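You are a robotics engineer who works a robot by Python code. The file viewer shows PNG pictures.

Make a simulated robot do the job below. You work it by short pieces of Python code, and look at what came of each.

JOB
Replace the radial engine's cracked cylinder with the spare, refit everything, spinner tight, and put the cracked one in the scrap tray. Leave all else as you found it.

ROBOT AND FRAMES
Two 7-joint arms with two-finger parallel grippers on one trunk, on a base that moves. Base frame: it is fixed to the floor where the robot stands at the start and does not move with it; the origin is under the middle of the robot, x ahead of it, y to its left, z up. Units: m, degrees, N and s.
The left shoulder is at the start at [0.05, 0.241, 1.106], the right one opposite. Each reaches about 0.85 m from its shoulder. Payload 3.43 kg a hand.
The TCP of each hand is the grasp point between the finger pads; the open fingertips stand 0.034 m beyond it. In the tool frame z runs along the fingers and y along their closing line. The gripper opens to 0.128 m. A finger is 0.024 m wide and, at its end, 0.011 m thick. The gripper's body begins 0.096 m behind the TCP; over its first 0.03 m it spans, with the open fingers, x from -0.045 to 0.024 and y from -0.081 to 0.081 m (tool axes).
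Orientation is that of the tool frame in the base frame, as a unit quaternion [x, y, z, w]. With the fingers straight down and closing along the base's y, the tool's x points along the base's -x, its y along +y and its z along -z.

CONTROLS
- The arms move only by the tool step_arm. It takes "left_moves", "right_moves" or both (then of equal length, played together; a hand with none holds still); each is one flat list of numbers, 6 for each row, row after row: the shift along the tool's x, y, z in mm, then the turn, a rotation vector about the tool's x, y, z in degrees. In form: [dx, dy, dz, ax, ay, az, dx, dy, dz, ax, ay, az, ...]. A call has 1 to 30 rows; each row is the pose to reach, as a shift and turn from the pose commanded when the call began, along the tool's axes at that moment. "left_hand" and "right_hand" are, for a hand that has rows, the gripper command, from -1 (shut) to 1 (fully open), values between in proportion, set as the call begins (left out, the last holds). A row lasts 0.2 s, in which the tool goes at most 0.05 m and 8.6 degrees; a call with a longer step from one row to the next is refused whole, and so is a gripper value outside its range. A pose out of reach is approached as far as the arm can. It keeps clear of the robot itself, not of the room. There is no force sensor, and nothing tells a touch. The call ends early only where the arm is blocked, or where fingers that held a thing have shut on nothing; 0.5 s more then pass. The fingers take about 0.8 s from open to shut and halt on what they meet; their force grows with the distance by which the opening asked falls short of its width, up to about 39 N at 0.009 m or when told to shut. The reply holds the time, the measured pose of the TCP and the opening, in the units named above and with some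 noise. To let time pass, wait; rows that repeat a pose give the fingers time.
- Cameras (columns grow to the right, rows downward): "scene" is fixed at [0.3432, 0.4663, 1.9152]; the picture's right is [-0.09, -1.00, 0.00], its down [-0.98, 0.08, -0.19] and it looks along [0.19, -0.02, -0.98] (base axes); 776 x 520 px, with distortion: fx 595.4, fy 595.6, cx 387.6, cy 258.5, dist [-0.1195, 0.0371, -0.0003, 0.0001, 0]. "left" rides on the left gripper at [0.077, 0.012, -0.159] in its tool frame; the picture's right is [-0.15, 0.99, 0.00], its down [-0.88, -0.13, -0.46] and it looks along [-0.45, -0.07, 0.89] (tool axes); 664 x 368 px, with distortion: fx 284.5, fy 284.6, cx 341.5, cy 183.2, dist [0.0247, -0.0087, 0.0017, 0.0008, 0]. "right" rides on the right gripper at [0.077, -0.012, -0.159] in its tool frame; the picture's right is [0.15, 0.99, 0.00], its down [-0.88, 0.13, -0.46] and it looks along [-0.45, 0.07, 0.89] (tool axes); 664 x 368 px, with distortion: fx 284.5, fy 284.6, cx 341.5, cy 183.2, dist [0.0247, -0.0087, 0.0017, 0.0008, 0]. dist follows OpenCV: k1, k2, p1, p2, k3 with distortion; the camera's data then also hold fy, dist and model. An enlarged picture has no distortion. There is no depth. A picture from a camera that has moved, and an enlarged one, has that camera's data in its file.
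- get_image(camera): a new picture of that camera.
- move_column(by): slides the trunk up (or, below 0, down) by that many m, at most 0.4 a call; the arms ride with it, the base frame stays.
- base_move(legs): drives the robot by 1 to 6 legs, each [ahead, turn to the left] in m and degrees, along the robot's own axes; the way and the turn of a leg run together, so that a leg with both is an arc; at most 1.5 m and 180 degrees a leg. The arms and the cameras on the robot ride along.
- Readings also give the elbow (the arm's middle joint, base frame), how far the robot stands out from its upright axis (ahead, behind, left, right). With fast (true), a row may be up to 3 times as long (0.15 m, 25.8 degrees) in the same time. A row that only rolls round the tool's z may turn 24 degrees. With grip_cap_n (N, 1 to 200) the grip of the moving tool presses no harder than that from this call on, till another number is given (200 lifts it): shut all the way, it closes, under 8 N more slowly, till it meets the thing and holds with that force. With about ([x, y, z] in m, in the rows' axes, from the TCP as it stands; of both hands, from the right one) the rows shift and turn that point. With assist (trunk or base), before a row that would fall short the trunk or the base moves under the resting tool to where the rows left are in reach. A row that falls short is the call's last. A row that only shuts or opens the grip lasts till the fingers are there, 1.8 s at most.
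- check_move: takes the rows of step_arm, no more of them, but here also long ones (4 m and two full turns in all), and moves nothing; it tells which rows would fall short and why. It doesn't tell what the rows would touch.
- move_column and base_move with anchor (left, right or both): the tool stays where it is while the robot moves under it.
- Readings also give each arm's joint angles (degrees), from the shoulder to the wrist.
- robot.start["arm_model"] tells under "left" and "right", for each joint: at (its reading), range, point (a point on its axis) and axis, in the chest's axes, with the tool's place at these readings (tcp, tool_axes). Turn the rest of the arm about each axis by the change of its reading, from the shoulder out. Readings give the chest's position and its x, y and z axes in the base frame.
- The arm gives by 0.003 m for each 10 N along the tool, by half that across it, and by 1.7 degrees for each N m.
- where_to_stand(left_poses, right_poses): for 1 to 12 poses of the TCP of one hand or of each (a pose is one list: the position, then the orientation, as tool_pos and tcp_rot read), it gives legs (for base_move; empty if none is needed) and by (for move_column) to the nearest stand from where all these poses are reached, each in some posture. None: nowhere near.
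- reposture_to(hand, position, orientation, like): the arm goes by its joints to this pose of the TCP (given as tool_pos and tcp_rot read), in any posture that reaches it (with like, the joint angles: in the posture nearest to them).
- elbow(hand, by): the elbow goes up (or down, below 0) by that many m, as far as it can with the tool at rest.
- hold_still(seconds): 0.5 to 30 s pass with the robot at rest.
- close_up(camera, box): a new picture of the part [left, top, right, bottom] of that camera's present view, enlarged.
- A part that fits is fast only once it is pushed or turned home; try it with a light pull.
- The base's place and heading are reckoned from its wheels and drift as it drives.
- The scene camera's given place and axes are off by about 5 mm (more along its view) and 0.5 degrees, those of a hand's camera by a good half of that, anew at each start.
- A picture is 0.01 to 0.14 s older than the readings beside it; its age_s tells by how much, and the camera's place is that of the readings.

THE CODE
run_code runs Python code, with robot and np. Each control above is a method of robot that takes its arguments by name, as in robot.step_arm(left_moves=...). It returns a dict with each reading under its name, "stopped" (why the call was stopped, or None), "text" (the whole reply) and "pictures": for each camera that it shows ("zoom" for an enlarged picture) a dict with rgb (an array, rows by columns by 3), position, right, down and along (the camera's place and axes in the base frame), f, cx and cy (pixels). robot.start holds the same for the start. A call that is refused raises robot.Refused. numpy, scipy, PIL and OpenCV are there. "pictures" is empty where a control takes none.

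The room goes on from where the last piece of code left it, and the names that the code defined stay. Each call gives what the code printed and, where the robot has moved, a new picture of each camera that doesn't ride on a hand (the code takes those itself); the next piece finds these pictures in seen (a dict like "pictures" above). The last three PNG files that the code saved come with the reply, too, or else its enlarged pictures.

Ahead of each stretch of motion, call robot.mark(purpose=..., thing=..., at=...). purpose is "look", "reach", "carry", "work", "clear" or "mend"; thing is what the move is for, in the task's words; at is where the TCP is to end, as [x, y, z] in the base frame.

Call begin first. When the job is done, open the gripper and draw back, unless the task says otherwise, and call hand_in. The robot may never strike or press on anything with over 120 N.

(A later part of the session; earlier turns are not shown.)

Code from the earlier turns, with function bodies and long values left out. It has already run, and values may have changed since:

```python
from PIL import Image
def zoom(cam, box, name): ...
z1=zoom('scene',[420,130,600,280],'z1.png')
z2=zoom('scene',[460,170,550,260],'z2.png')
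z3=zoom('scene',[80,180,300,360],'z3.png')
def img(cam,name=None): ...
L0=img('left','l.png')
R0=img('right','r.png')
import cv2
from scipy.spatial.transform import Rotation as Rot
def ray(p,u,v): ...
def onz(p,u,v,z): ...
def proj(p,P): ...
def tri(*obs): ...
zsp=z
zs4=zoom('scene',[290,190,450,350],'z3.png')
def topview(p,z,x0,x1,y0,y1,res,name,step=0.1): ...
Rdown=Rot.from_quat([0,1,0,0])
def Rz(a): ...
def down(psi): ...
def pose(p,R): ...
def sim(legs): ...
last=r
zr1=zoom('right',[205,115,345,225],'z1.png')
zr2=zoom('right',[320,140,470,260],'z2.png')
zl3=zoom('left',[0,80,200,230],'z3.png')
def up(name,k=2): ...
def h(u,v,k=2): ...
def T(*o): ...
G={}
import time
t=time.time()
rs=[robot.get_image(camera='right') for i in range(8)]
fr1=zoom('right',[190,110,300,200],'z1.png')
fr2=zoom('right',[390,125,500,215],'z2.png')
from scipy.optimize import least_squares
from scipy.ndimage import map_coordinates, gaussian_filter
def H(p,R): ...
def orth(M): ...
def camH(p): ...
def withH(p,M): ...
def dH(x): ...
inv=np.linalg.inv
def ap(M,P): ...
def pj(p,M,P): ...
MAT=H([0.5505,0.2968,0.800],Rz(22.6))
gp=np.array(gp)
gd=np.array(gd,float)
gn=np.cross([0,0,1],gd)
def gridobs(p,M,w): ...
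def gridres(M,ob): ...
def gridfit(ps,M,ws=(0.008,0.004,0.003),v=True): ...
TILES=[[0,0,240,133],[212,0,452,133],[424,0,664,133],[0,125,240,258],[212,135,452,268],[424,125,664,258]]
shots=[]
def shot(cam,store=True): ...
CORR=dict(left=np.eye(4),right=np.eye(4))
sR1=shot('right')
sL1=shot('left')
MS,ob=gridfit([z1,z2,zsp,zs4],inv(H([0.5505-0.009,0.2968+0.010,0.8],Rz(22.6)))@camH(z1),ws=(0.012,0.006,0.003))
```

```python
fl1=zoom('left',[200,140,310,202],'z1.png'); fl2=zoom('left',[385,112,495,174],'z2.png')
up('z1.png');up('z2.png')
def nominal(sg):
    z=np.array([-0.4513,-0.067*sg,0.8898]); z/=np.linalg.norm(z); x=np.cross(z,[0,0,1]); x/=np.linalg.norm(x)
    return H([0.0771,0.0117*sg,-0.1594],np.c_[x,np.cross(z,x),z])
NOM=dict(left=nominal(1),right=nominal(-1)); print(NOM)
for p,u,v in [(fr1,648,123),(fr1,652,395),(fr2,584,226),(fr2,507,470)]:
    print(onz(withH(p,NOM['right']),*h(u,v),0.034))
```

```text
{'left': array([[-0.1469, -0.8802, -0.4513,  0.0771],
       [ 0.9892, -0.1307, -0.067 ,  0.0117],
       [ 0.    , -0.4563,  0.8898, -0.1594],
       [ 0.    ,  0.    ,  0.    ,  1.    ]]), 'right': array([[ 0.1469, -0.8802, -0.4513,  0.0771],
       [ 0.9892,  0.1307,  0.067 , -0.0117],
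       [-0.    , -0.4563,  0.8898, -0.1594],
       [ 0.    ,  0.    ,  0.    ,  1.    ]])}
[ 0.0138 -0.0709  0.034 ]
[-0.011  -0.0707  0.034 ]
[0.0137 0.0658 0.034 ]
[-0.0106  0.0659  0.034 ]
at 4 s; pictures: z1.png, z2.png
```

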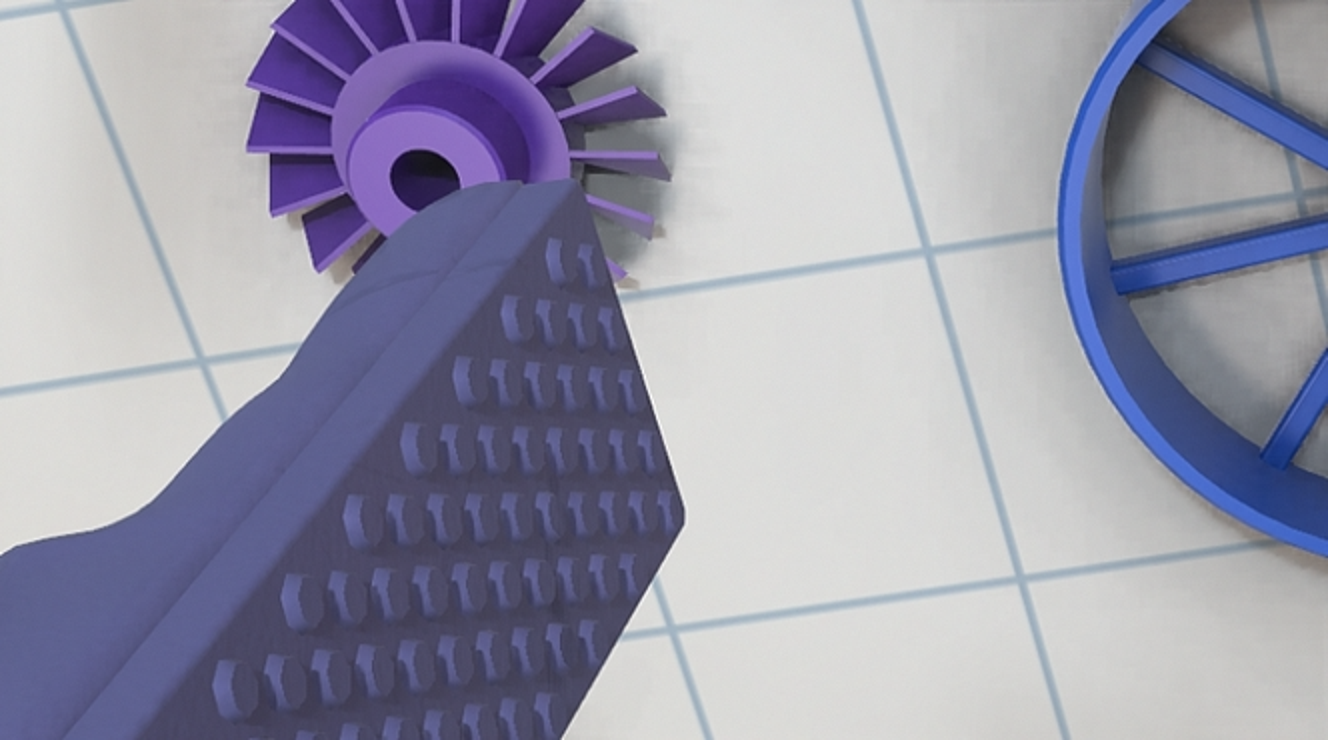

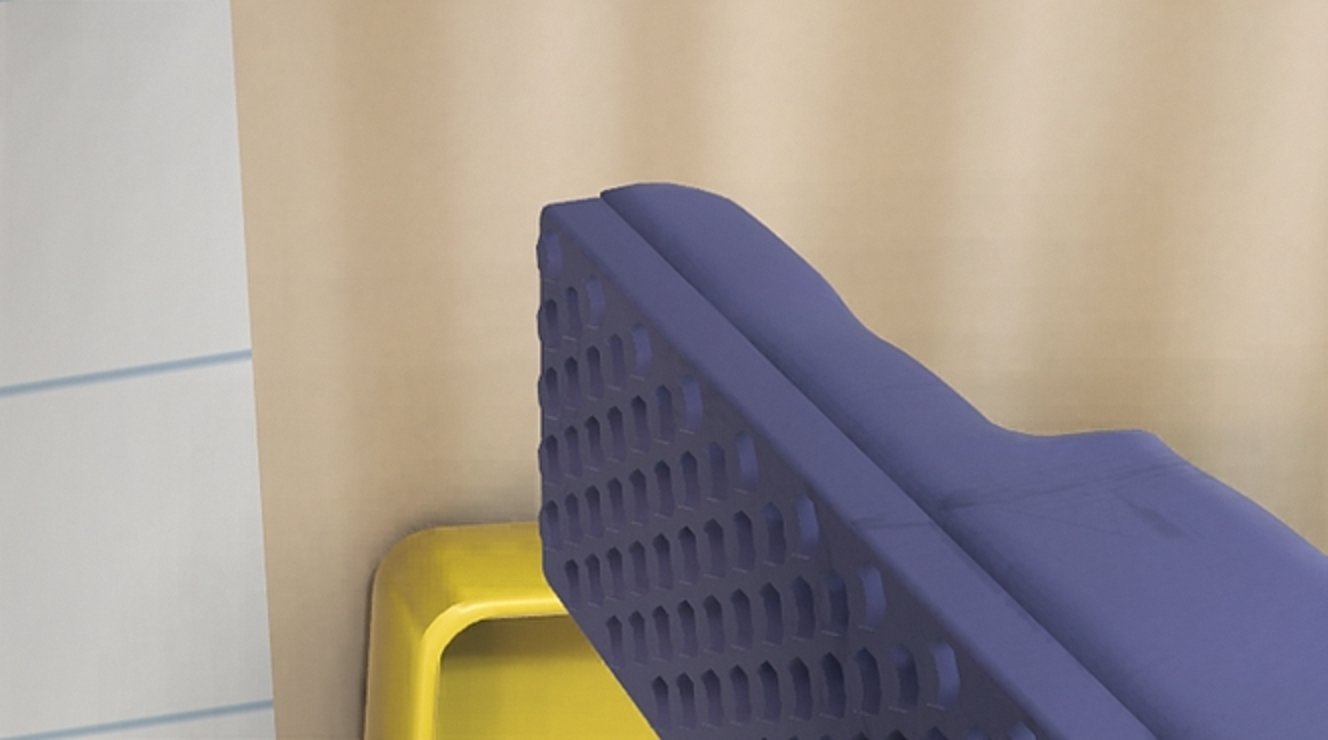

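```python
FOBS=dict(right=[(fr1,648,123,1,-1),(fr1,652,395,-1,-1),(fr2,584,226,1,1),(fr2,507,470,-1,1)],
          left=[(fl1,574,180,1,-1),(fl1,686,520,-1,-1),(fl2,543,205,1,1),(fl2,543,574,-1,1)])
MAT0=MAT.copy()
def toolH(s): return s['C']@inv(NOM[s['cam']])
def vec(D): return np.r_[D[:3,3]*1000,np.degrees(Rot.from_matrix(D[:3,:3]).as_rotvec())]
def calib(v=True):
    global MAT,CORR
    def res(x):
        M=MAT0@dH(x[:6]); co=dict(left=dH(x[6:12]),right=dH(x[12:18])); r=[]
        r+=list(np.degrees(x[3:5])/0.05)
        for o in (6,12): r+=list(x[o:o+3]/[0.003,0.003,0.008])+list(np.degrees(x[o+3:o+6])/0.3)
        r+=[x[18]/0.002,x[19]/0.002,x[20]/0.001]
        for c in FOBS:
            for p,u,v_,sx,sy in FOBS[c]:
                X=onz(withH(p,NOM[c]@co[c]),*h(u,v_),0.034+x[20]); r+=list((X[:2]-[sx*(0.012+x[18]),sy*(0.065+x[19])])/0.0003)
        for s in shots:
            c=s['cam']; Tv=M@s['M']@inv(NOM[c]@co[c])
            r+=list(vec(inv(toolH(s))@Tv)/[.5,.5,.5,.12,.12,.12])
        return np.array(r)
    s=least_squares(res,np.zeros(21),x_scale=1e-3); x=s.x
    MAT=MAT0@dH(x[:6]); CORR=dict(left=dH(x[6:12]),right=dH(x[12:18]))
    if v:
        print('MAT',vec(MAT),'\nL',vec(CORR['left']),'\nR',vec(CORR['right']),'\nfinger',x[18:]*1000,'cost',s.cost)
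        for s in shots[-8:]: print(s['cam'],vec(inv(toolH(s))@vis(s)).round(2))
def vis(s): return MAT@s['M']@inv(NOM[s['cam']]@CORR[s['cam']])
calib()
mz2=withH(z2,MS); mzr1=withH(zr1,sR1['M']); mzr2=withH(zr2,sR1['M']); mzl3=withH(zl3,sL1['M']); mzsp=withH(zsp,MS)
print('hole',tri((mzr2,*h(482,432)),(mzl3,*h(369,343)),(mzsp,377,181)))
for a,b,c in [((436,445),(347,366),(405,144)),((488,471),(399,374),(342,148)),((536,406),(387,310),(348,233)),((483,381),(335,303),(414,229))]:
    print('foot corner',tri((mzr2,*h(*a)),(mzl3,*h(*b)),(mzsp,*c)))
print('prop tip',tri((mzr1,*h(1058,452)),(mz2,258,389)))
print('rod',tri((mzr1,*h(691,125)),(mz2,470,414)),tri((mzr1,*h(666,262)),(mz2,443,348)))
print('spinner tip',tri((mzr1,*h(562,645)),(mz2,433,203)))
Image.fromarray(np.asarray(z2['rgb']).astype(np.uint8)).save('z1.png'); up('z1.png')
```

```text
MAT [551.7037 298.9218 799.9984   0.0075   0.0158  22.4758] 
L [ 1.1104 -0.1193  1.0568  0.0073  0.0922  0.0532] 
R [ 3.4107 -0.8111 11.1123 -0.434  -0.3289 -0.0395] 
finger [-0.3282 -0.1859 -0.2133] cost 5.698535892441107
right [-0.13  0.48 -0.06  0.04 -0.09  0.  ]
left [ 0.13 -0.48  0.06  0.02  0.01 -0.  ]
hole (array([0.0733, 0.0098, 0.0197]), [0.13, 0.15, 0.25])
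foot corner (array([0.0781, 0.0003, 0.0203]), [0.28, 0.85, 0.58])
foot corner (array([0.0836, 0.0129, 0.0194]), [0.06, 0.33, 0.28])
foot corner (array([0.0654, 0.0206, 0.0193]), [0.34, 0.47, 0.51])
foot corner (array([0.0601, 0.0078, 0.0202]), [0.2, 0.32, 0.49])
prop tip (array([ 0.0067, -0.0391,  0.0785]), [0.2, 0.2])
rod (array([-0.029 , -0.1026,  0.0513]), [0.01, 0.01]) (array([-0.0061, -0.1055,  0.0532]), [0.11, 0.11])
spinner tip (array([ 0.0279, -0.1064,  0.115 ]), [0.12, 0.12])
at 4 s; pictures: z1.png
```

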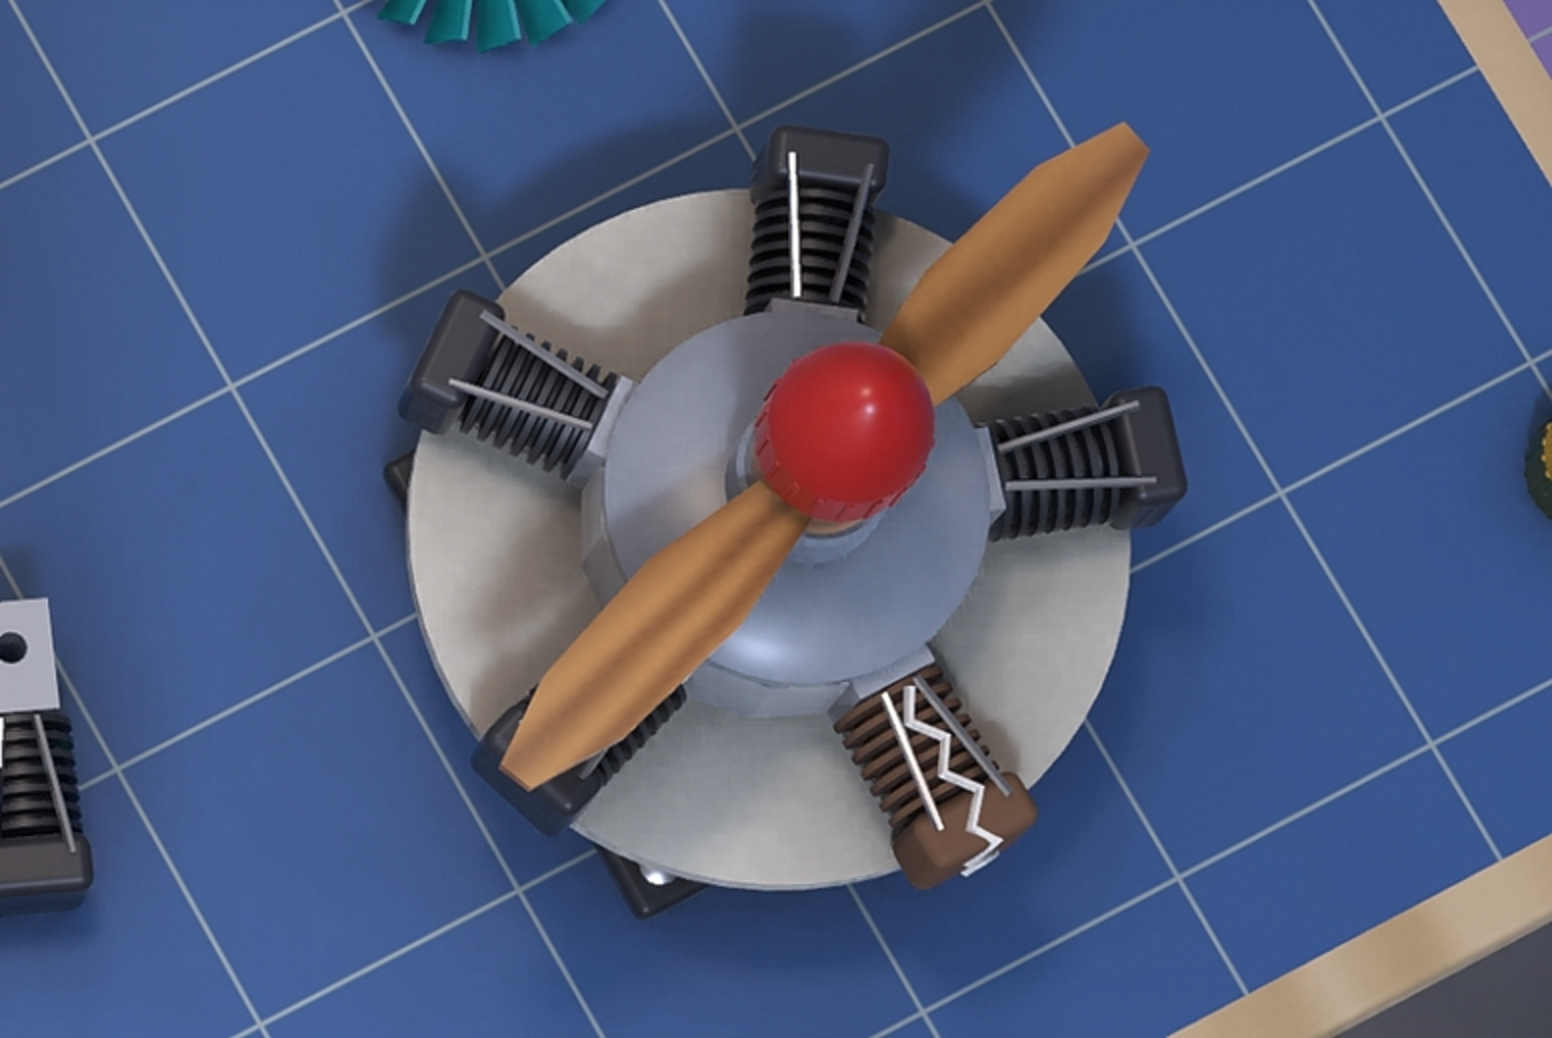

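```python
def circfit(obs,c0,z0,r0,fix=None):
    def res(x):
        c=x[:2] if fix is None else fix
        return [ (np.linalg.norm(onz(p,*h(u,v),x[2])[:2]-c)-x[3])*1000 for p,pts in obs for u,v in pts]
    s=least_squares(res,[*c0,z0,r0],x_scale=1e-3,loss='soft_l1',f_scale=0.3); return s.x,np.abs(s.fun).mean()
print(circfit([(mz2,[(415,520),(500,300),(640,207),(720,190),(920,227),(1070,350),(1129,560),(1090,715),(1040,780),(780,885),(640,855),(450,680)]),(mzr1,[(550,80),(800,120),(900,190),(976,300),(940,570),(730,670),(640,667),(375,495),(345,425)])],[0.028,-0.106],0.03,0.05))
print(circfit([(mz2,[(607,490),(650,372),(740,318),(965,410),(987,500),(950,620),(880,668),(790,682),(710,660)]),(mzr1,[(453,420),(490,335),(560,290),(630,281),(720,305),(790,365),(820,430),(780,570),(700,605),(465,485)])],[0.028,-0.106],0.05,0.03))
def circ(c,z,r,n=72):
    t=np.linspace(0,2*np.pi,n+1); return np.c_[c[0]+r*np.cos(t),c[1]+r*np.sin(t),np.full(n+1,z)]
def overlay(p,curves,name,k=2,gamma=1.0):
    im=np.asarray(p['rgb']).astype(float); im=(255*(im/255)**gamma).astype(np.uint8)
    im=cv2.resize(im,None,fx=k,fy=k,interpolation=cv2.INTER_CUBIC)
    cols=[(0,255,0),(255,255,0),(0,255,255),(255,0,255),(255,128,0),(255,255,255)]
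    for i,c in enumerate(curves):
        uv=(np.atleast_2d(proj(p,c))+0.5)*k-0.5
        if len(uv)==1: cv2.drawMarker(im,tuple(int(round(a)) for a in uv[0]),cols[i%6],cv2.MARKER_CROSS,14,1)
        else: cv2.polylines(im,[np.round(uv*16).astype(np.int32)],False,cols[i%6],1,cv2.LINE_AA,4)
    Image.fromarray(im).save(name)
EC=np.array([0.0272,-0.1062])
cv=[circ(EC,0.029,0.056),circ(EC,0.054,0.029),circ(EC,0.085,0.012),circ(EC,0.096,0.012),circ(EC,0.071,0.012),[[*EC,0.115]]]
overlay(mz2,cv,'z1.png'); overlay(mzr1,cv,'z2.png')
```

```text
(array([ 0.0294, -0.1094,  0.0316,  0.0597]), np.float64(0.2667853562428869))
(array([ 0.0296, -0.1092,  0.0533,  0.0315]), np.float64(0.21846050691436866))
at 4 s; pictures: z1.png, z2.png
```

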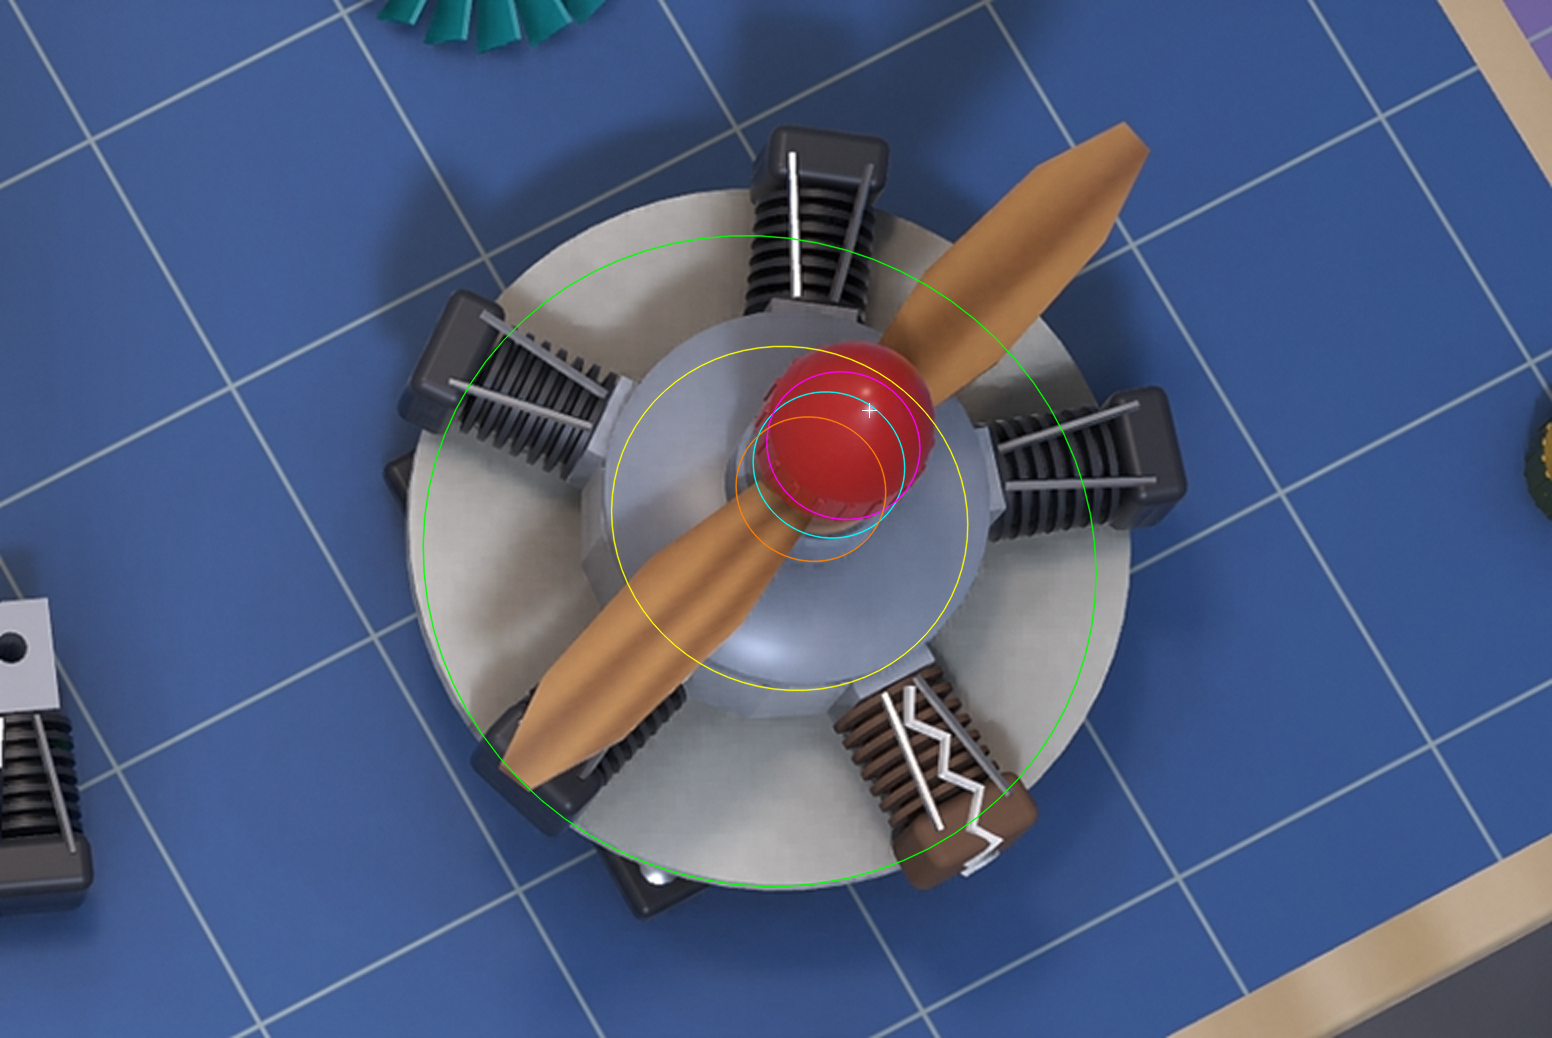

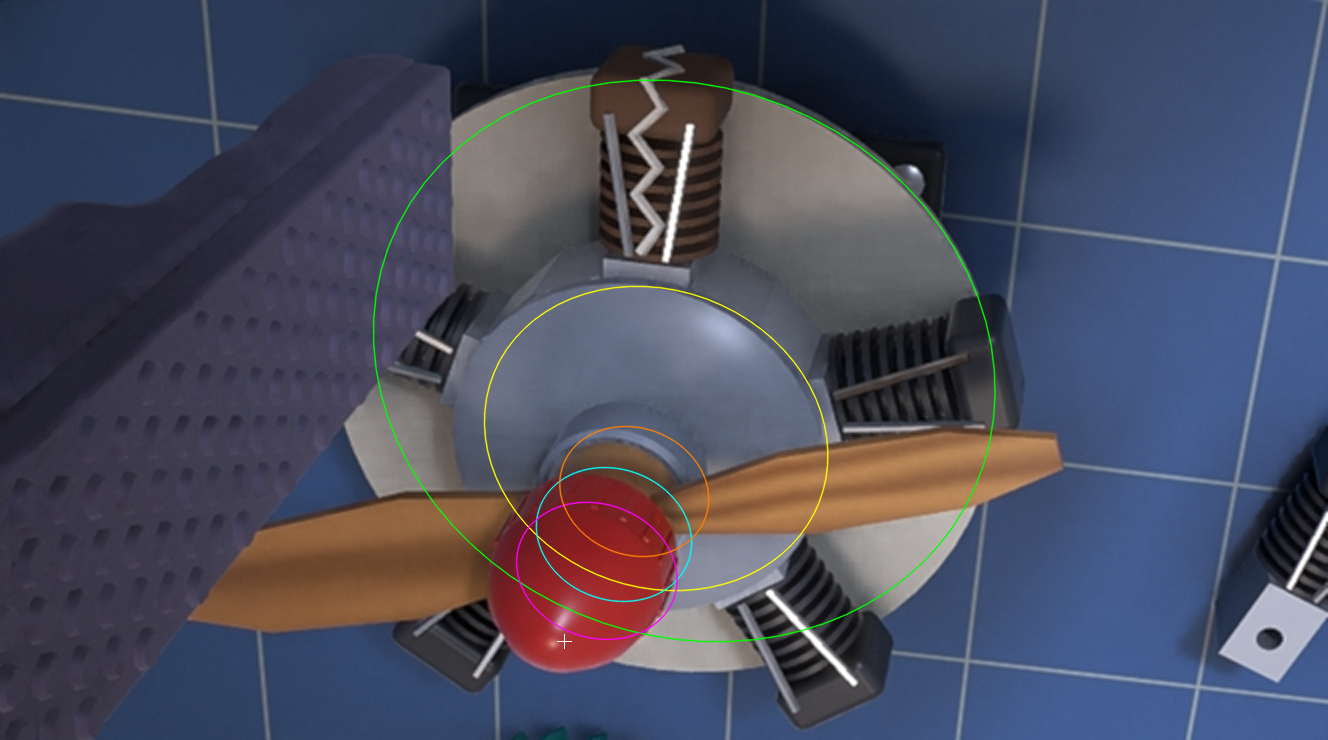

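```python
EC=np.array([0.0295,-0.1093])
print('spinner base',circfit([(mzr1,[(520,505),(545,482),(590,474),(630,484),(662,510),(675,545)])],EC,0.085,0.014,fix=EC))
print('neck top',circfit([(mzr1,[(541,468),(560,440),(600,428),(640,435),(675,460),(686,482)])],EC,0.07,0.014,fix=EC))
print('neck bottom',circfit([(mzr1,[(565,420),(600,402),(640,402),(685,428),(706,470)])],EC,0.06,0.014,fix=EC))
print('hub bottom',circfit([(mzr1,[(553,472),(575,448),(610,442),(650,454),(675,485)])],EC,0.06,0.014,fix=EC))
cv=[circ(EC,0.0316,0.06),circ(EC,0.0533,0.0315),circ(EC,0.087,0.014),circ(EC,0.099,0.014),circ(EC,0.071,0.012),[[*EC,0.122]]]
overlay(mz2,cv,'z1.png'); overlay(mzr1,cv,'z2.png')
```

```text
spinner base (array([ 0.0295, -0.1061,  0.0846,  0.0127]), np.float64(0.0850170527140117))
neck top (array([ 0.0295, -0.1254,  0.0701,  0.0129]), np.float64(0.25657775916746994))
neck bottom (array([ 0.0295, -0.1057,  0.0608,  0.0134]), np.float64(0.19734863584149923))
hub bottom (array([ 0.0295, -0.1143,  0.0706,  0.0108]), np.float64(0.12866215441285392))
at 4 s; pictures: z1.png, z2.png
```

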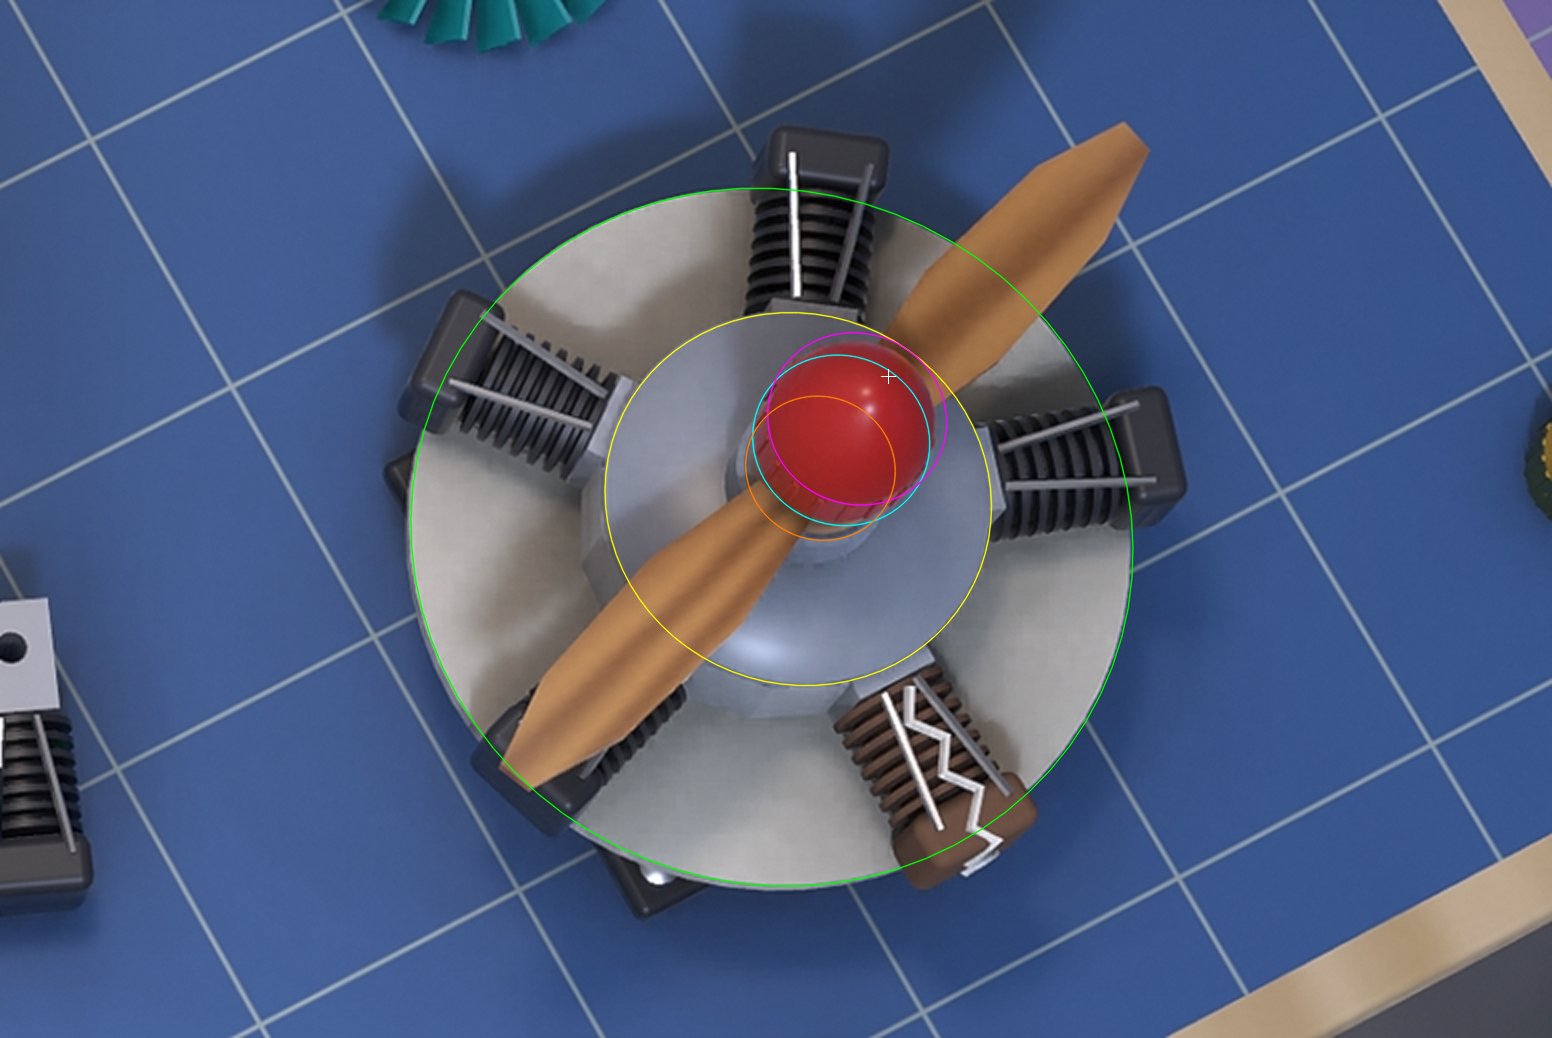

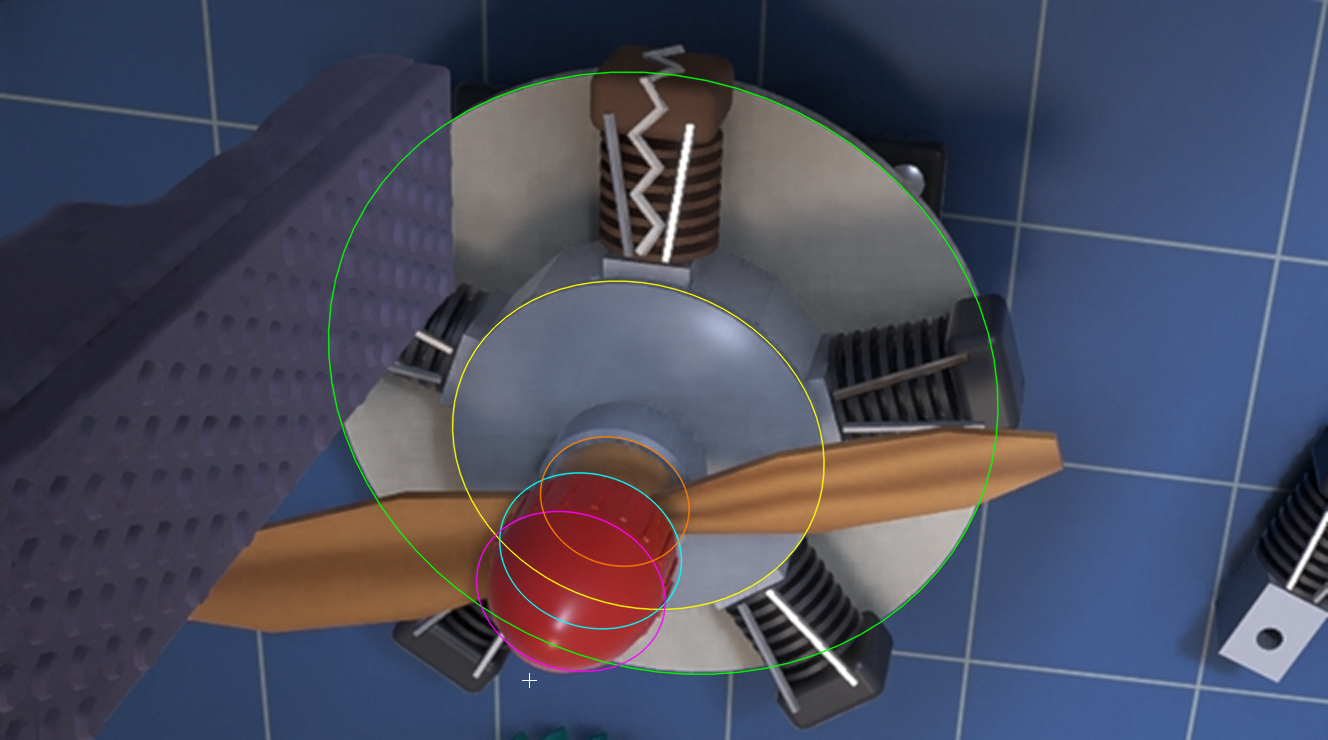

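```python
from scipy.spatial.transform import Slerp
print('shaft top',tri((mzl3,*h(570,157)),(withH(zs4,MS),303,337)))
def W(a,l,z): return ap(MAT,[a,l,z])
def yaw(M): return np.degrees(np.arctan2(-M[0,1],M[1,1]))
CMD={}
for s in (sR1,sL1):
    Tt=toolH(s); CMD[s['cam']]=H((Tt[:3,3]+s['pos'])/2,down(yaw(Tt))); print(Tt[:3,3],s['pos'],yaw(Tt))
def rowsof(hand,Ts):
    out=[]
    for Tt in Ts: out+=[float(round(a,3)) for a in vec(inv(CMD[hand])@Tt)]
    return out
def chk(hand,Ts): return robot.check_move(**{hand+'_moves':rowsof(hand,Ts)})['text']
print(W(*EC,0))
p0=CMD['right'][:3,3]; p1=W(*EC,0.165)
Ts=[H(p0+(p1-p0)*min(1,i/8),down(21.8-20*i)) for i in range(1,17)]
print(chk('right',Ts))
Ts=[H(p1,down(21.8))]+[H(W(*EC,0.122),down(21.8+10*i)) for i in range(1,12)]
print(chk('right',Ts))
print(chk('left',[H(W(0.09,0.17,0.27),down(21.8)),H(W(*EC,0.18),down(-49)),H(W(*EC,0.09),down(-49)),H(W(-0.02,-0.11,0.07),down(25)),H(W(0.09,0.17,0.27),down(21.8)),H([0.546,0.9,1.0],down(22)),H([0.546,0.9,0.85],down(22))]))
```

```text
shaft top (array([0.0148, 0.2307, 0.1854]), [0.03, 0.03])
[0.5149 0.2385 0.9942] [0.5152 0.238  0.9947] 21.741550327336885
[0.4597 0.6975 1.0566] [0.4598 0.6962 1.0558] 21.800698047779555
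[0.6207 0.2092 0.8   ]
right hand would fall short: row 10, 11, 12, 13, 14 (row 10: joint 7 at its end (1 is at the shoulder); short by 0.0 m and 84.0 degrees; another posture of the arm reaches the last pose; with assist the robot looks for a place from which the rows are in reach)
right hand would fall short: row 9, 10, 11, 12 (row 9: joint 7 at its end (1 is at the shoulder); short by 0.0 m and 5.0 degrees; another posture of the arm reaches the last pose; with assist the robot looks for a place from which the rows are in reach)
left hand would fall short: row 2, 3, 4, 5, 6, 7 (row 2: joint 2 at its end (1 is at the shoulder); short by 0.231 m and 54.0 degrees; no clear posture reaches the last pose from here; it does with the base 0.1 m ahead and 0.0 to the left; it does with the tool turned by [28.0, -12.0, 0.0] degrees about the base axes; with assist the robot looks for a place from which the rows are in reach)
at 4 s; pictures: scene
```

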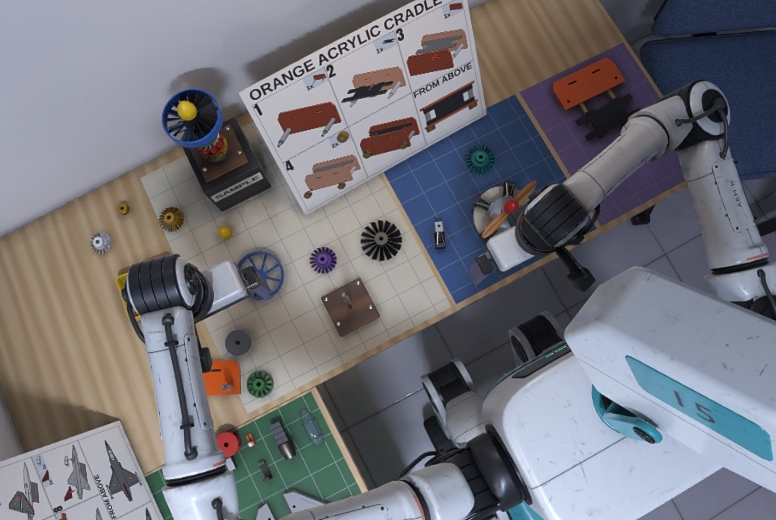

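```python
AM=robot.start['arm_model']
def chestH(): return H(last['chest position'],orth(np.array(last['chest axes']).T))
def fk(hand,q,allp=False):
    m=AM[hand]; M=np.eye(4); pts=[]
    for i in range(7):
        p=np.array(m['point'][i]); pts.append(ap(M,p)); a=np.array(m['axis'][i]); a/=np.linalg.norm(a)
        R=Rot.from_rotvec(a*np.radians(q[i]-m['at'][i])).as_matrix(); M=M@H(p-R@p,R)
    Tt=chestH()@M@H(m['tcp'],orth(np.array(m['tool_axes']).T))
    return (Tt,ap(chestH(),np.array(pts))) if allp else Tt
def ik(hand,Tt,q0,wreg=0.002):
    rg=np.array(AM[hand]['range']); q0=np.clip(np.array(q0,float),rg[:,0]+3.1,rg[:,1]-3.1)
    s=least_squares(lambda q:np.r_[vec(inv(Tt)@fk(hand,q)),(q-q0)*wreg],q0,bounds=(rg[:,0]+3,rg[:,1]-3))
    return s.x.round(1),round(float(np.linalg.norm(s.fun[:6])),2),fk(hand,s.x,True)[1][3].round(3)
print(fk('left',last['left_joint angles'])[:3,3],fk('right',last['right_joint angles'])[:3,3])
mz3=withH(z3,MS)
tr=[onz(mz3,u,v,0.04) for u,v in [(178,281),(336,220),(378,345),(219,405)]]; print(np.array(tr),ap(MAT,np.mean(tr,0)))
tr=[onz(mz3,u,v,0.002) for u,v in [(198,293),(331,241),(366,340),(232,391)]]; print(np.array(tr),ap(MAT,np.mean(tr,0)))
sh=ap(chestH(),[0.05,0.241,0]); print('L shoulder',sh)
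def tilt(heading,t): return Rot.from_rotvec(np.radians(t)*np.array([np.sin(np.radians(heading)),-np.cos(np.radians(heading)),0]))
for q0 in ([90,45,90,90,90,-90,50],[90,45,-90,90,90,-90,50]):
  print()
  for n,Tt in [('standby',H(W(0.09,0.17,0.27),down(21.8))),('above',H(W(*EC,0.17),down(-49))),('cover',H(W(*EC,0.09),down(-49))),('cyl',H(W(-0.02,-0.11,0.07),down(25))),('spare',H(W(0.05,0.02,0.04),down(0))),('tray10',H([0.55,0.9,0.85],tilt(56,10)*down(22))),('tray20',H([0.55,0.89,0.85],tilt(56,20)*down(22))),('tray25',H([0.55,0.89,0.85],tilt(56,25)*down(22)))]:
    q,e,el=ik('left',Tt,q0); print(n,q,e,el); q0=q
print(ik('right',H(W(*EC,0.122),down(21.8)),last['right_joint angles']))
```

```text
[0.4599 0.6968 1.0559] [0.5154 0.2384 0.9938]
[[0.264  0.5984 0.04  ]
 [0.2534 0.4899 0.04  ]
 [0.1639 0.4991 0.04  ]
 [0.1759 0.6062 0.04  ]] [0.5401 0.8876 0.84  ]
[[0.2638 0.6024 0.002 ]
 [0.2549 0.5079 0.002 ]
 [0.1812 0.5142 0.002 ]
 [0.1914 0.608  0.002 ]] [0.5442 0.8998 0.802 ]
L shoulder [0.1848 0.3795 1.1058]

standby [ 108.3   39.9  -78.4   93.3  106.5 -112.    58. ] 0.0 [0.336 0.638 1.188]
above [ 99.1  -1.1 -81.9  84.4  98.4 -98.7  16. ] 0.0 [0.478 0.469 1.158]
cover [ 91.9  -0.3 -88.4  87.4  91.8 -91.7  16.9] 0.0 [0.48  0.475 1.116]
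cyl [ 90.2  -0.3 -90.1  97.   90.1 -89.9 100.4] 0.0 [0.48  0.475 1.107]
spare [ 88.2  22.8 -93.3 103.6  87.4 -86.5  59.1] 0.0 [0.419 0.583 1.095]
tray10 [ 87.8  49.7 -91.3  33.9  88.4 -77.6 -15.2] 0.0 [0.302 0.667 1.097]
tray20 [ 87.2  61.8 -92.3  60.2  79.8 -68.5   1.1] 0.0 [0.239 0.685 1.097]
tray25 [ 86.6  65.3 -93.   67.5  74.8 -64.1   6.9] 0.0 [0.22  0.688 1.096]

standby [ 110.    40.1  -80.8   93.3  107.6 -110.7   57.6] 0.0 [0.333 0.638 1.194]
above [100.3  -0.9 -83.1  84.4  99.6 -97.6  15.8] 0.0 [0.476 0.47  1.163]
cover [ 93.   -0.2 -89.6  87.4  93.  -90.5  16.9] 0.0 [0.48  0.475 1.122]
cyl [ 92.1  -0.3 -91.8  97.   91.8 -87.9 100.4] 0.0 [0.48  0.475 1.116]
spare [ 90.   22.7 -95.4 103.6  88.7 -84.7  59.1] 0.0 [0.42  0.583 1.104]
tray10 [ 88.5  49.7 -93.5  33.9  90.1 -77.1 -15.2] 0.0 [0.302 0.667 1.099]
tray20 [ 88.5  61.8 -94.6  60.2  80.9 -67.8   1.2] 0.0 [0.239 0.685 1.1  ]
tray25 [ 88.1  65.3 -95.3  67.5  75.7 -63.5   7.1] 0.0 [0.22  0.688 1.099]
(array([ 89.3,  28. , -79.4, 110.3, -87.1,  99.8, -97.6]), 0.0, array([ 0.674, -0.082,  1.106]))
at 4 s; pictures: none, as the robot has not moved
```

```python
def rowsof(hand,Ts):
    out=[]; prev=np.zeros(3)
    for Tt in Ts:
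        v=vec(inv(CMD[hand])@Tt); a=np.linalg.norm(v[3:])
        if a>1e-6: v[3:]=min([v[3:]/a*(a+k*360) for k in (-1,0,1)],key=lambda c:np.linalg.norm(c-prev))
        prev=v[3:].copy(); out+=[float(round(x,3)) for x in v]
    return out
Ts=[H(p0+(p1-p0)*min(1,i/16),down(21.8-10*i)) for i in range(1,29)]
print(chk('right',Ts))
qa=np.array(last['left_joint angles'])
for P,psi in [(W(0.06,0.15,0.26),21.8),(W(0.06,0.15,0.26),0)]:
  for q0 in ([120,42,-65,93,112,-100,58],[135,50,-45,93,120,-90,58]):
    qb,e,el=ik('left',H(P,down(psi)),q0); print(qb,e,el)
    for t in np.linspace(0,1,9):
        Tt,pts=fk('left',qa+(qb-qa)*t,True); print('  ',ap(inv(MAT)@Tt,[0,0,0.034]).round(3),Tt[:3,2].round(2),pts[3].round(2))
```

```text
every row is in reach
[ 109.8   40.6  -80.2  100.8  110.  -108.8   64.9] 0.0 [0.331 0.639 1.193]
   [0.067 0.403 0.222] [-0.  0. -1.] [0.17 0.64 1.28]
   [0.031 0.446 0.213] [ 0.09 -0.09 -0.99] [0.11 0.65 1.24]
   [0.011 0.448 0.185] [ 0.17 -0.22 -0.96] [0.07 0.66 1.19]
   [0.013 0.414 0.156] [ 0.21 -0.35 -0.91] [0.08 0.67 1.13]
   [0.03  0.356 0.143] [ 0.21 -0.46 -0.86] [0.11 0.68 1.09]
   [0.047 0.288 0.149] [ 0.14 -0.5  -0.85] [0.17 0.69 1.07]
   [0.057 0.224 0.169] [ 0.06 -0.45 -0.89] [0.23 0.69 1.08]
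   [0.06  0.176 0.196] [-0.   -0.28 -0.96] [0.29 0.67 1.13]
   [0.06  0.15  0.226] [-0. -0. -1.] [0.33 0.64 1.19]
[ 110.2   40.6  -80.8  100.8  110.2 -108.5   64.8] 0.0 [0.33  0.639 1.194]
   [0.067 0.403 0.222] [-0.  0. -1.] [0.17 0.64 1.28]
   [0.031 0.446 0.213] [ 0.09 -0.09 -0.99] [0.11 0.65 1.24]
   [0.011 0.448 0.184] [ 0.17 -0.22 -0.96] [0.07 0.66 1.19]
   [0.013 0.414 0.156] [ 0.22 -0.36 -0.91] [0.08 0.67 1.13]
   [0.03  0.356 0.143] [ 0.21 -0.46 -0.86] [0.11 0.68 1.09]
   [0.048 0.287 0.149] [ 0.14 -0.5  -0.85] [0.17 0.69 1.07]
   [0.058 0.223 0.169] [ 0.06 -0.45 -0.89] [0.23 0.69 1.08]
   [0.06  0.175 0.196] [-0.   -0.28 -0.96] [0.29 0.67 1.13]
   [0.06  0.15  0.226] [-0.  0. -1.] [0.33 0.64 1.19]
[ 108.2   40.3  -78.1  100.8  109.1 -110.    43.6] 0.0 [0.334 0.64  1.187]
   [0.067 0.403 0.222] [-0.  0. -1.] [0.17 0.64 1.28]
   [0.03  0.446 0.213] [ 0.08 -0.09 -0.99] [0.11 0.65 1.24]
   [0.01  0.448 0.185] [ 0.16 -0.22 -0.96] [0.08 0.66 1.19]
   [0.012 0.415 0.156] [ 0.21 -0.35 -0.91] [0.08 0.67 1.13]
   [0.028 0.358 0.142] [ 0.2  -0.46 -0.87] [0.11 0.68 1.09]
   [0.046 0.291 0.148] [ 0.14 -0.5  -0.86] [0.17 0.69 1.07]
   [0.057 0.227 0.168] [ 0.05 -0.44 -0.89] [0.23 0.69 1.08]
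   [0.06  0.177 0.195] [-0.   -0.27 -0.96] [0.29 0.67 1.12]
   [0.06  0.15  0.226] [-0.  0. -1.] [0.33 0.64 1.19]
[ 108.7   40.4  -78.7  100.8  109.3 -109.6   43.4] 0.0 [0.333 0.639 1.189]
   [0.067 0.403 0.222] [-0.  0. -1.] [0.17 0.64 1.28]
   [0.03  0.446 0.213] [ 0.08 -0.09 -0.99] [0.11 0.65 1.24]
   [0.011 0.448 0.185] [ 0.16 -0.22 -0.96] [0.08 0.66 1.19]
   [0.013 0.415 0.156] [ 0.21 -0.35 -0.91] [0.08 0.67 1.13]
   [0.029 0.358 0.143] [ 0.2  -0.46 -0.87] [0.11 0.68 1.09]
   [0.047 0.29  0.148] [ 0.14 -0.5  -0.86] [0.17 0.69 1.07]
   [0.057 0.226 0.168] [ 0.06 -0.44 -0.89] [0.23 0.69 1.08]
   [0.06  0.177 0.195] [ 0.   -0.27 -0.96] [0.29 0.67 1.12]
   [0.06  0.15  0.226] [ 0.  0. -1.] [0.33 0.64 1.19]
at 4 s; pictures: scene
```

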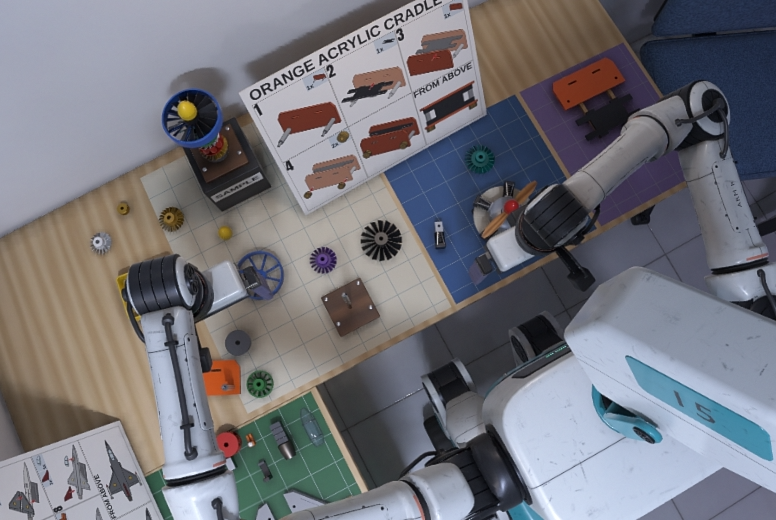

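```python
Pl=W(0.09,0.15,0.335)
robot.mark(purpose='reach',thing='radial engine',at=list(map(float,Pl)))
last=robot.move_column(by=0.09); print(last['text'])
qb,e,el=ik('left',H(Pl,down(15)),[115,42,-72,95,112,-104,58],wreg=0.01); print(qb,e,el)
qa=np.array(last['left_joint angles'])
top=np.array([0.0148,0.2307,0.1854])
dm=min(np.linalg.norm(ap(inv(MAT)@fk('left',qa+(qb-qa)*t),[0,y,0.034])-top) for t in np.linspace(0,1,50) for y in(-0.07,0.07)); print('min dist',dm)
if dm>0.05:
    last=robot.reposture_to(hand='left',position=list(map(float,Pl)),orientation=list(map(float,down(15).as_quat())),like=list(map(float,qb))); print(last['text'])
```

```text
time_s: 5.7
left_tool_pos: [0.4608, 0.6976, 1.1454]
left_tcp_rot: [-0.188, 0.982, 0.0, -0.001]
left_width: 0.1281
left_joint angles: [-18.6, 126.0, 23.2, 90.1, 123.9, -90.4, 13.4]
left_elbow: [0.1644, 0.6374, 1.3701]
right_tool_pos: [0.5162, 0.2389, 1.0842]
right_tcp_rot: [-0.189, 0.982, 0.0, -0.001]
right_width: 0.1279
right_joint angles: [97.3, 14.2, -72.5, 114.4, -75.2, 104.4, -76.8]
right_elbow: [0.6651, -0.0072, 1.2393]
trunk travel left (down, up): [-0.367, 0.034]
robot x, y, heading: [0.228, 0.1381, 21.8]
stands out: [0.468, 0.28, 0.556, 0.359]
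chest position: [0.2292, 0.1383, 1.1955]
chest axes: [[0.9286, 0.3711, -0.0002], [-0.3711, 0.9286, -0.0001], [0.0001, 0.0001, 1.0]]
[ 107.7   38.6  -81.6   95.8  106.4 -107.5   54. ] 0.0 [0.344 0.636 1.275]
min dist 0.08471796097261249
time_s: 10.3
left_tool_pos: [0.5773, 0.4724, 1.1356]
left_tcp_rot: [-0.13, 0.992, 0.001, 0.001]
left_width: 0.1281
left_joint angles: [105.9, 38.4, -79.2, 95.6, 105.1, -108.9, 54.0]
left_elbow: [0.3452, 0.6354, 1.2727]
right_tool_pos: [0.5161, 0.239, 1.0837]
right_tcp_rot: [-0.189, 0.982, 0.0, -0.001]
right_width: 0.1279
right_joint angles: [97.8, 14.3, -72.9, 114.4, -74.8, 103.9, -77.0]
right_elbow: [0.6655, -0.0137, 1.2457]
trunk travel left (down, up): [-0.367, 0.034]
robot x, y, heading: [0.228, 0.1381, 21.8]
stands out: [0.495, 0.28, 0.485, 0.36]
chest position: [0.2291, 0.1382, 1.1954]
chest axes: [[0.9286, 0.3711, -0.0001], [-0.3711, 0.9286, 0.0], [0.0001, 0.0001, 1.0]]
at 10 s; pictures: scene
```

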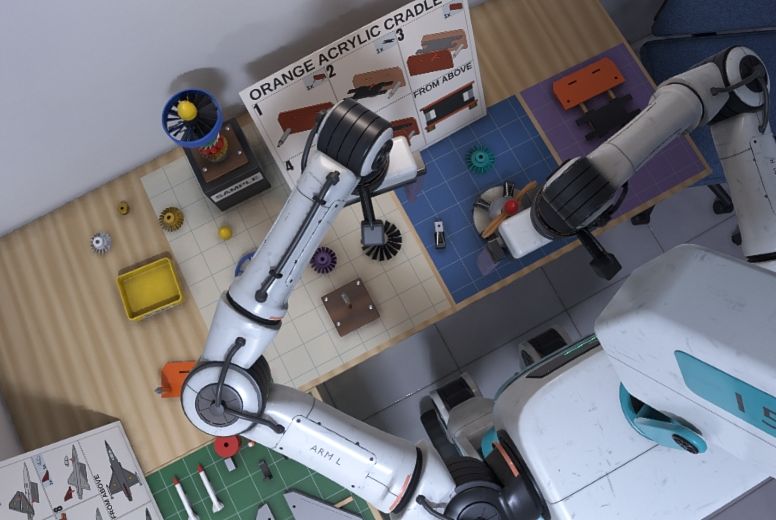

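```python
sR2=shot('right'); sL2=shot('left'); calib()
CMD['left']=H(Pl,down(15)); CMD['right']=H((toolH(sR2)[:3,3]+sR2['pos'])/2,down(yaw(toolH(sR2))))
def ease(t): t=np.clip(t,0,1); return t*t*(3-2*t)
def trap(t,a=0.2):
    t=np.clip(t,0,1); v=1/(1-a)
    return float(np.where(t<a,v*t*t/(2*a),np.where(t>1-a,1-v*(1-t)**2/(2*a),v*(t-a/2))))
def slerp(A,B,s):
    Ra=Rot.from_matrix(A[:3,:3]); return Ra*Rot.from_rotvec((Ra.inv()*Rot.from_matrix(B[:3,:3])).as_rotvec()*s)
def line(A,B,n,f=trap): return [H(A[:3,3]+(B[:3,3]-A[:3,3])*f(i/n),slerp(A,B,f(i/n))) for i in range(1,n+1)]
def g(w): return float(np.clip(w/0.064-1,-1,1))
def step(left=None,right=None,lw=None,rw=None,**kw):
    global last
    for hd,Ts,w in (('left',left,lw),('right',right,rw)):
        if Ts is not None:
            kw[hd+'_moves']=rowsof(hd,Ts)
            if w is not None: kw[hd+'_hand']=g(w)
    r=robot.step_arm(**kw); last=r
    for hd,Ts in (('left',left),('right',right)):
        if Ts is not None:
            CMD[hd]=Ts[-1].copy(); Tm=H(r[hd+'_tool_pos'],Rot.from_quat(r[hd+'_tcp_rot']))
            print(hd,'t',r['time_s'],'pos',r[hd+'_tool_pos'],'err mm',((Tm[:3,3]-CMD[hd][:3,3])*1000).round(1),'deg(world)',np.degrees(Rot.from_matrix(Tm[:3,:3]@CMD[hd][:3,:3].T).as_rotvec()).round(2),'w',r[hd+'_width'],'q',r[hd+'_joint angles'],'elbow',r[hd+'_elbow'])
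    if r['stopped']: print('STOPPED',r['stopped']); print(r['text'])
    return r
n=15
p0=CMD['right'][:3,3]; p1=W(*EC,0.155); y0=yaw(CMD['right']); PSI0=-232
TR=[H(np.r_[p0[:2]+(p1-p0)[:2]*ease(i/(n-4)),p0[2]+(p1-p0)[2]*ease(i/n)],down(y0+(PSI0-y0)*trap(i/n))) for i in range(1,n+1)]
LSB=H(W(0.03,0.085,0.205),tilt(-60,25)*down(-60))
TL=[]
for i in range(1,n+1):
    a=CMD['left'][:3,3]; b=LSB[:3,3]
    TL.append(H(np.r_[a[:2]+(b-a)[:2]*ease(i/n),a[2]+(b-a)[2]*ease(i/n)],slerp(CMD['left'],LSB,trap(i/(n-2)))))
c=robot.check_move(left_moves=rowsof('left',TL),right_moves=rowsof('right',TR))['text']; print(c)
if c.startswith('every'):
    robot.mark(purpose='reach',thing='spinner',at=list(map(float,p1)))
    step(left=TL,right=TR,lw=0.05,rw=0.045)
```

```text
grid n 533 mad mm 0.025
right cam delta mm [ 0.6099 -0.6406  0.2605] deg [-0.0717  0.0087  0.0562]
grid n 553 mad mm 0.024
left cam delta mm [ 0.9763 -0.3292  1.2225] deg [ 0.0131 -0.0973  0.0199]
MAT [551.7717 298.5923 800.6793  -0.0008   0.0063  22.4868] 
L [ 1.3009 -0.1101  0.9587  0.0057  0.0447  0.0491] 
R [ 3.4211 -0.9225 10.6823 -0.4742 -0.3302 -0.0323] 
finger [-0.3117 -0.1003 -0.2132] cost 8.999892693380112
right [-0.24  0.2  -0.35  0.06 -0.06 -0.02]
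left [ 0.28 -0.81 -0.47 -0.01 -0.   -0.03]
right [ 0.25  0.32  0.14 -0.03 -0.03  0.03]
left [-0.25  0.32  0.68  0.04  0.01  0.03]
every row is in reach
Traceback (most recent call last):
  File "code20", line 35, in <module>
    step(left=TL,right=TR,lw=0.05,rw=0.045)
    ~~~~^^^^^^^^^^^^^^^^^^^^^^^^^^^^^^^^^^^
  File "code20", line 17, in step
    r=robot.step_arm(**kw); last=r
Refused: row 2 steps farther than a row can; nothing moved
at 10 s; pictures: scene, 069_zoom.png, 070_zoom.png, 071_zoom.png
```

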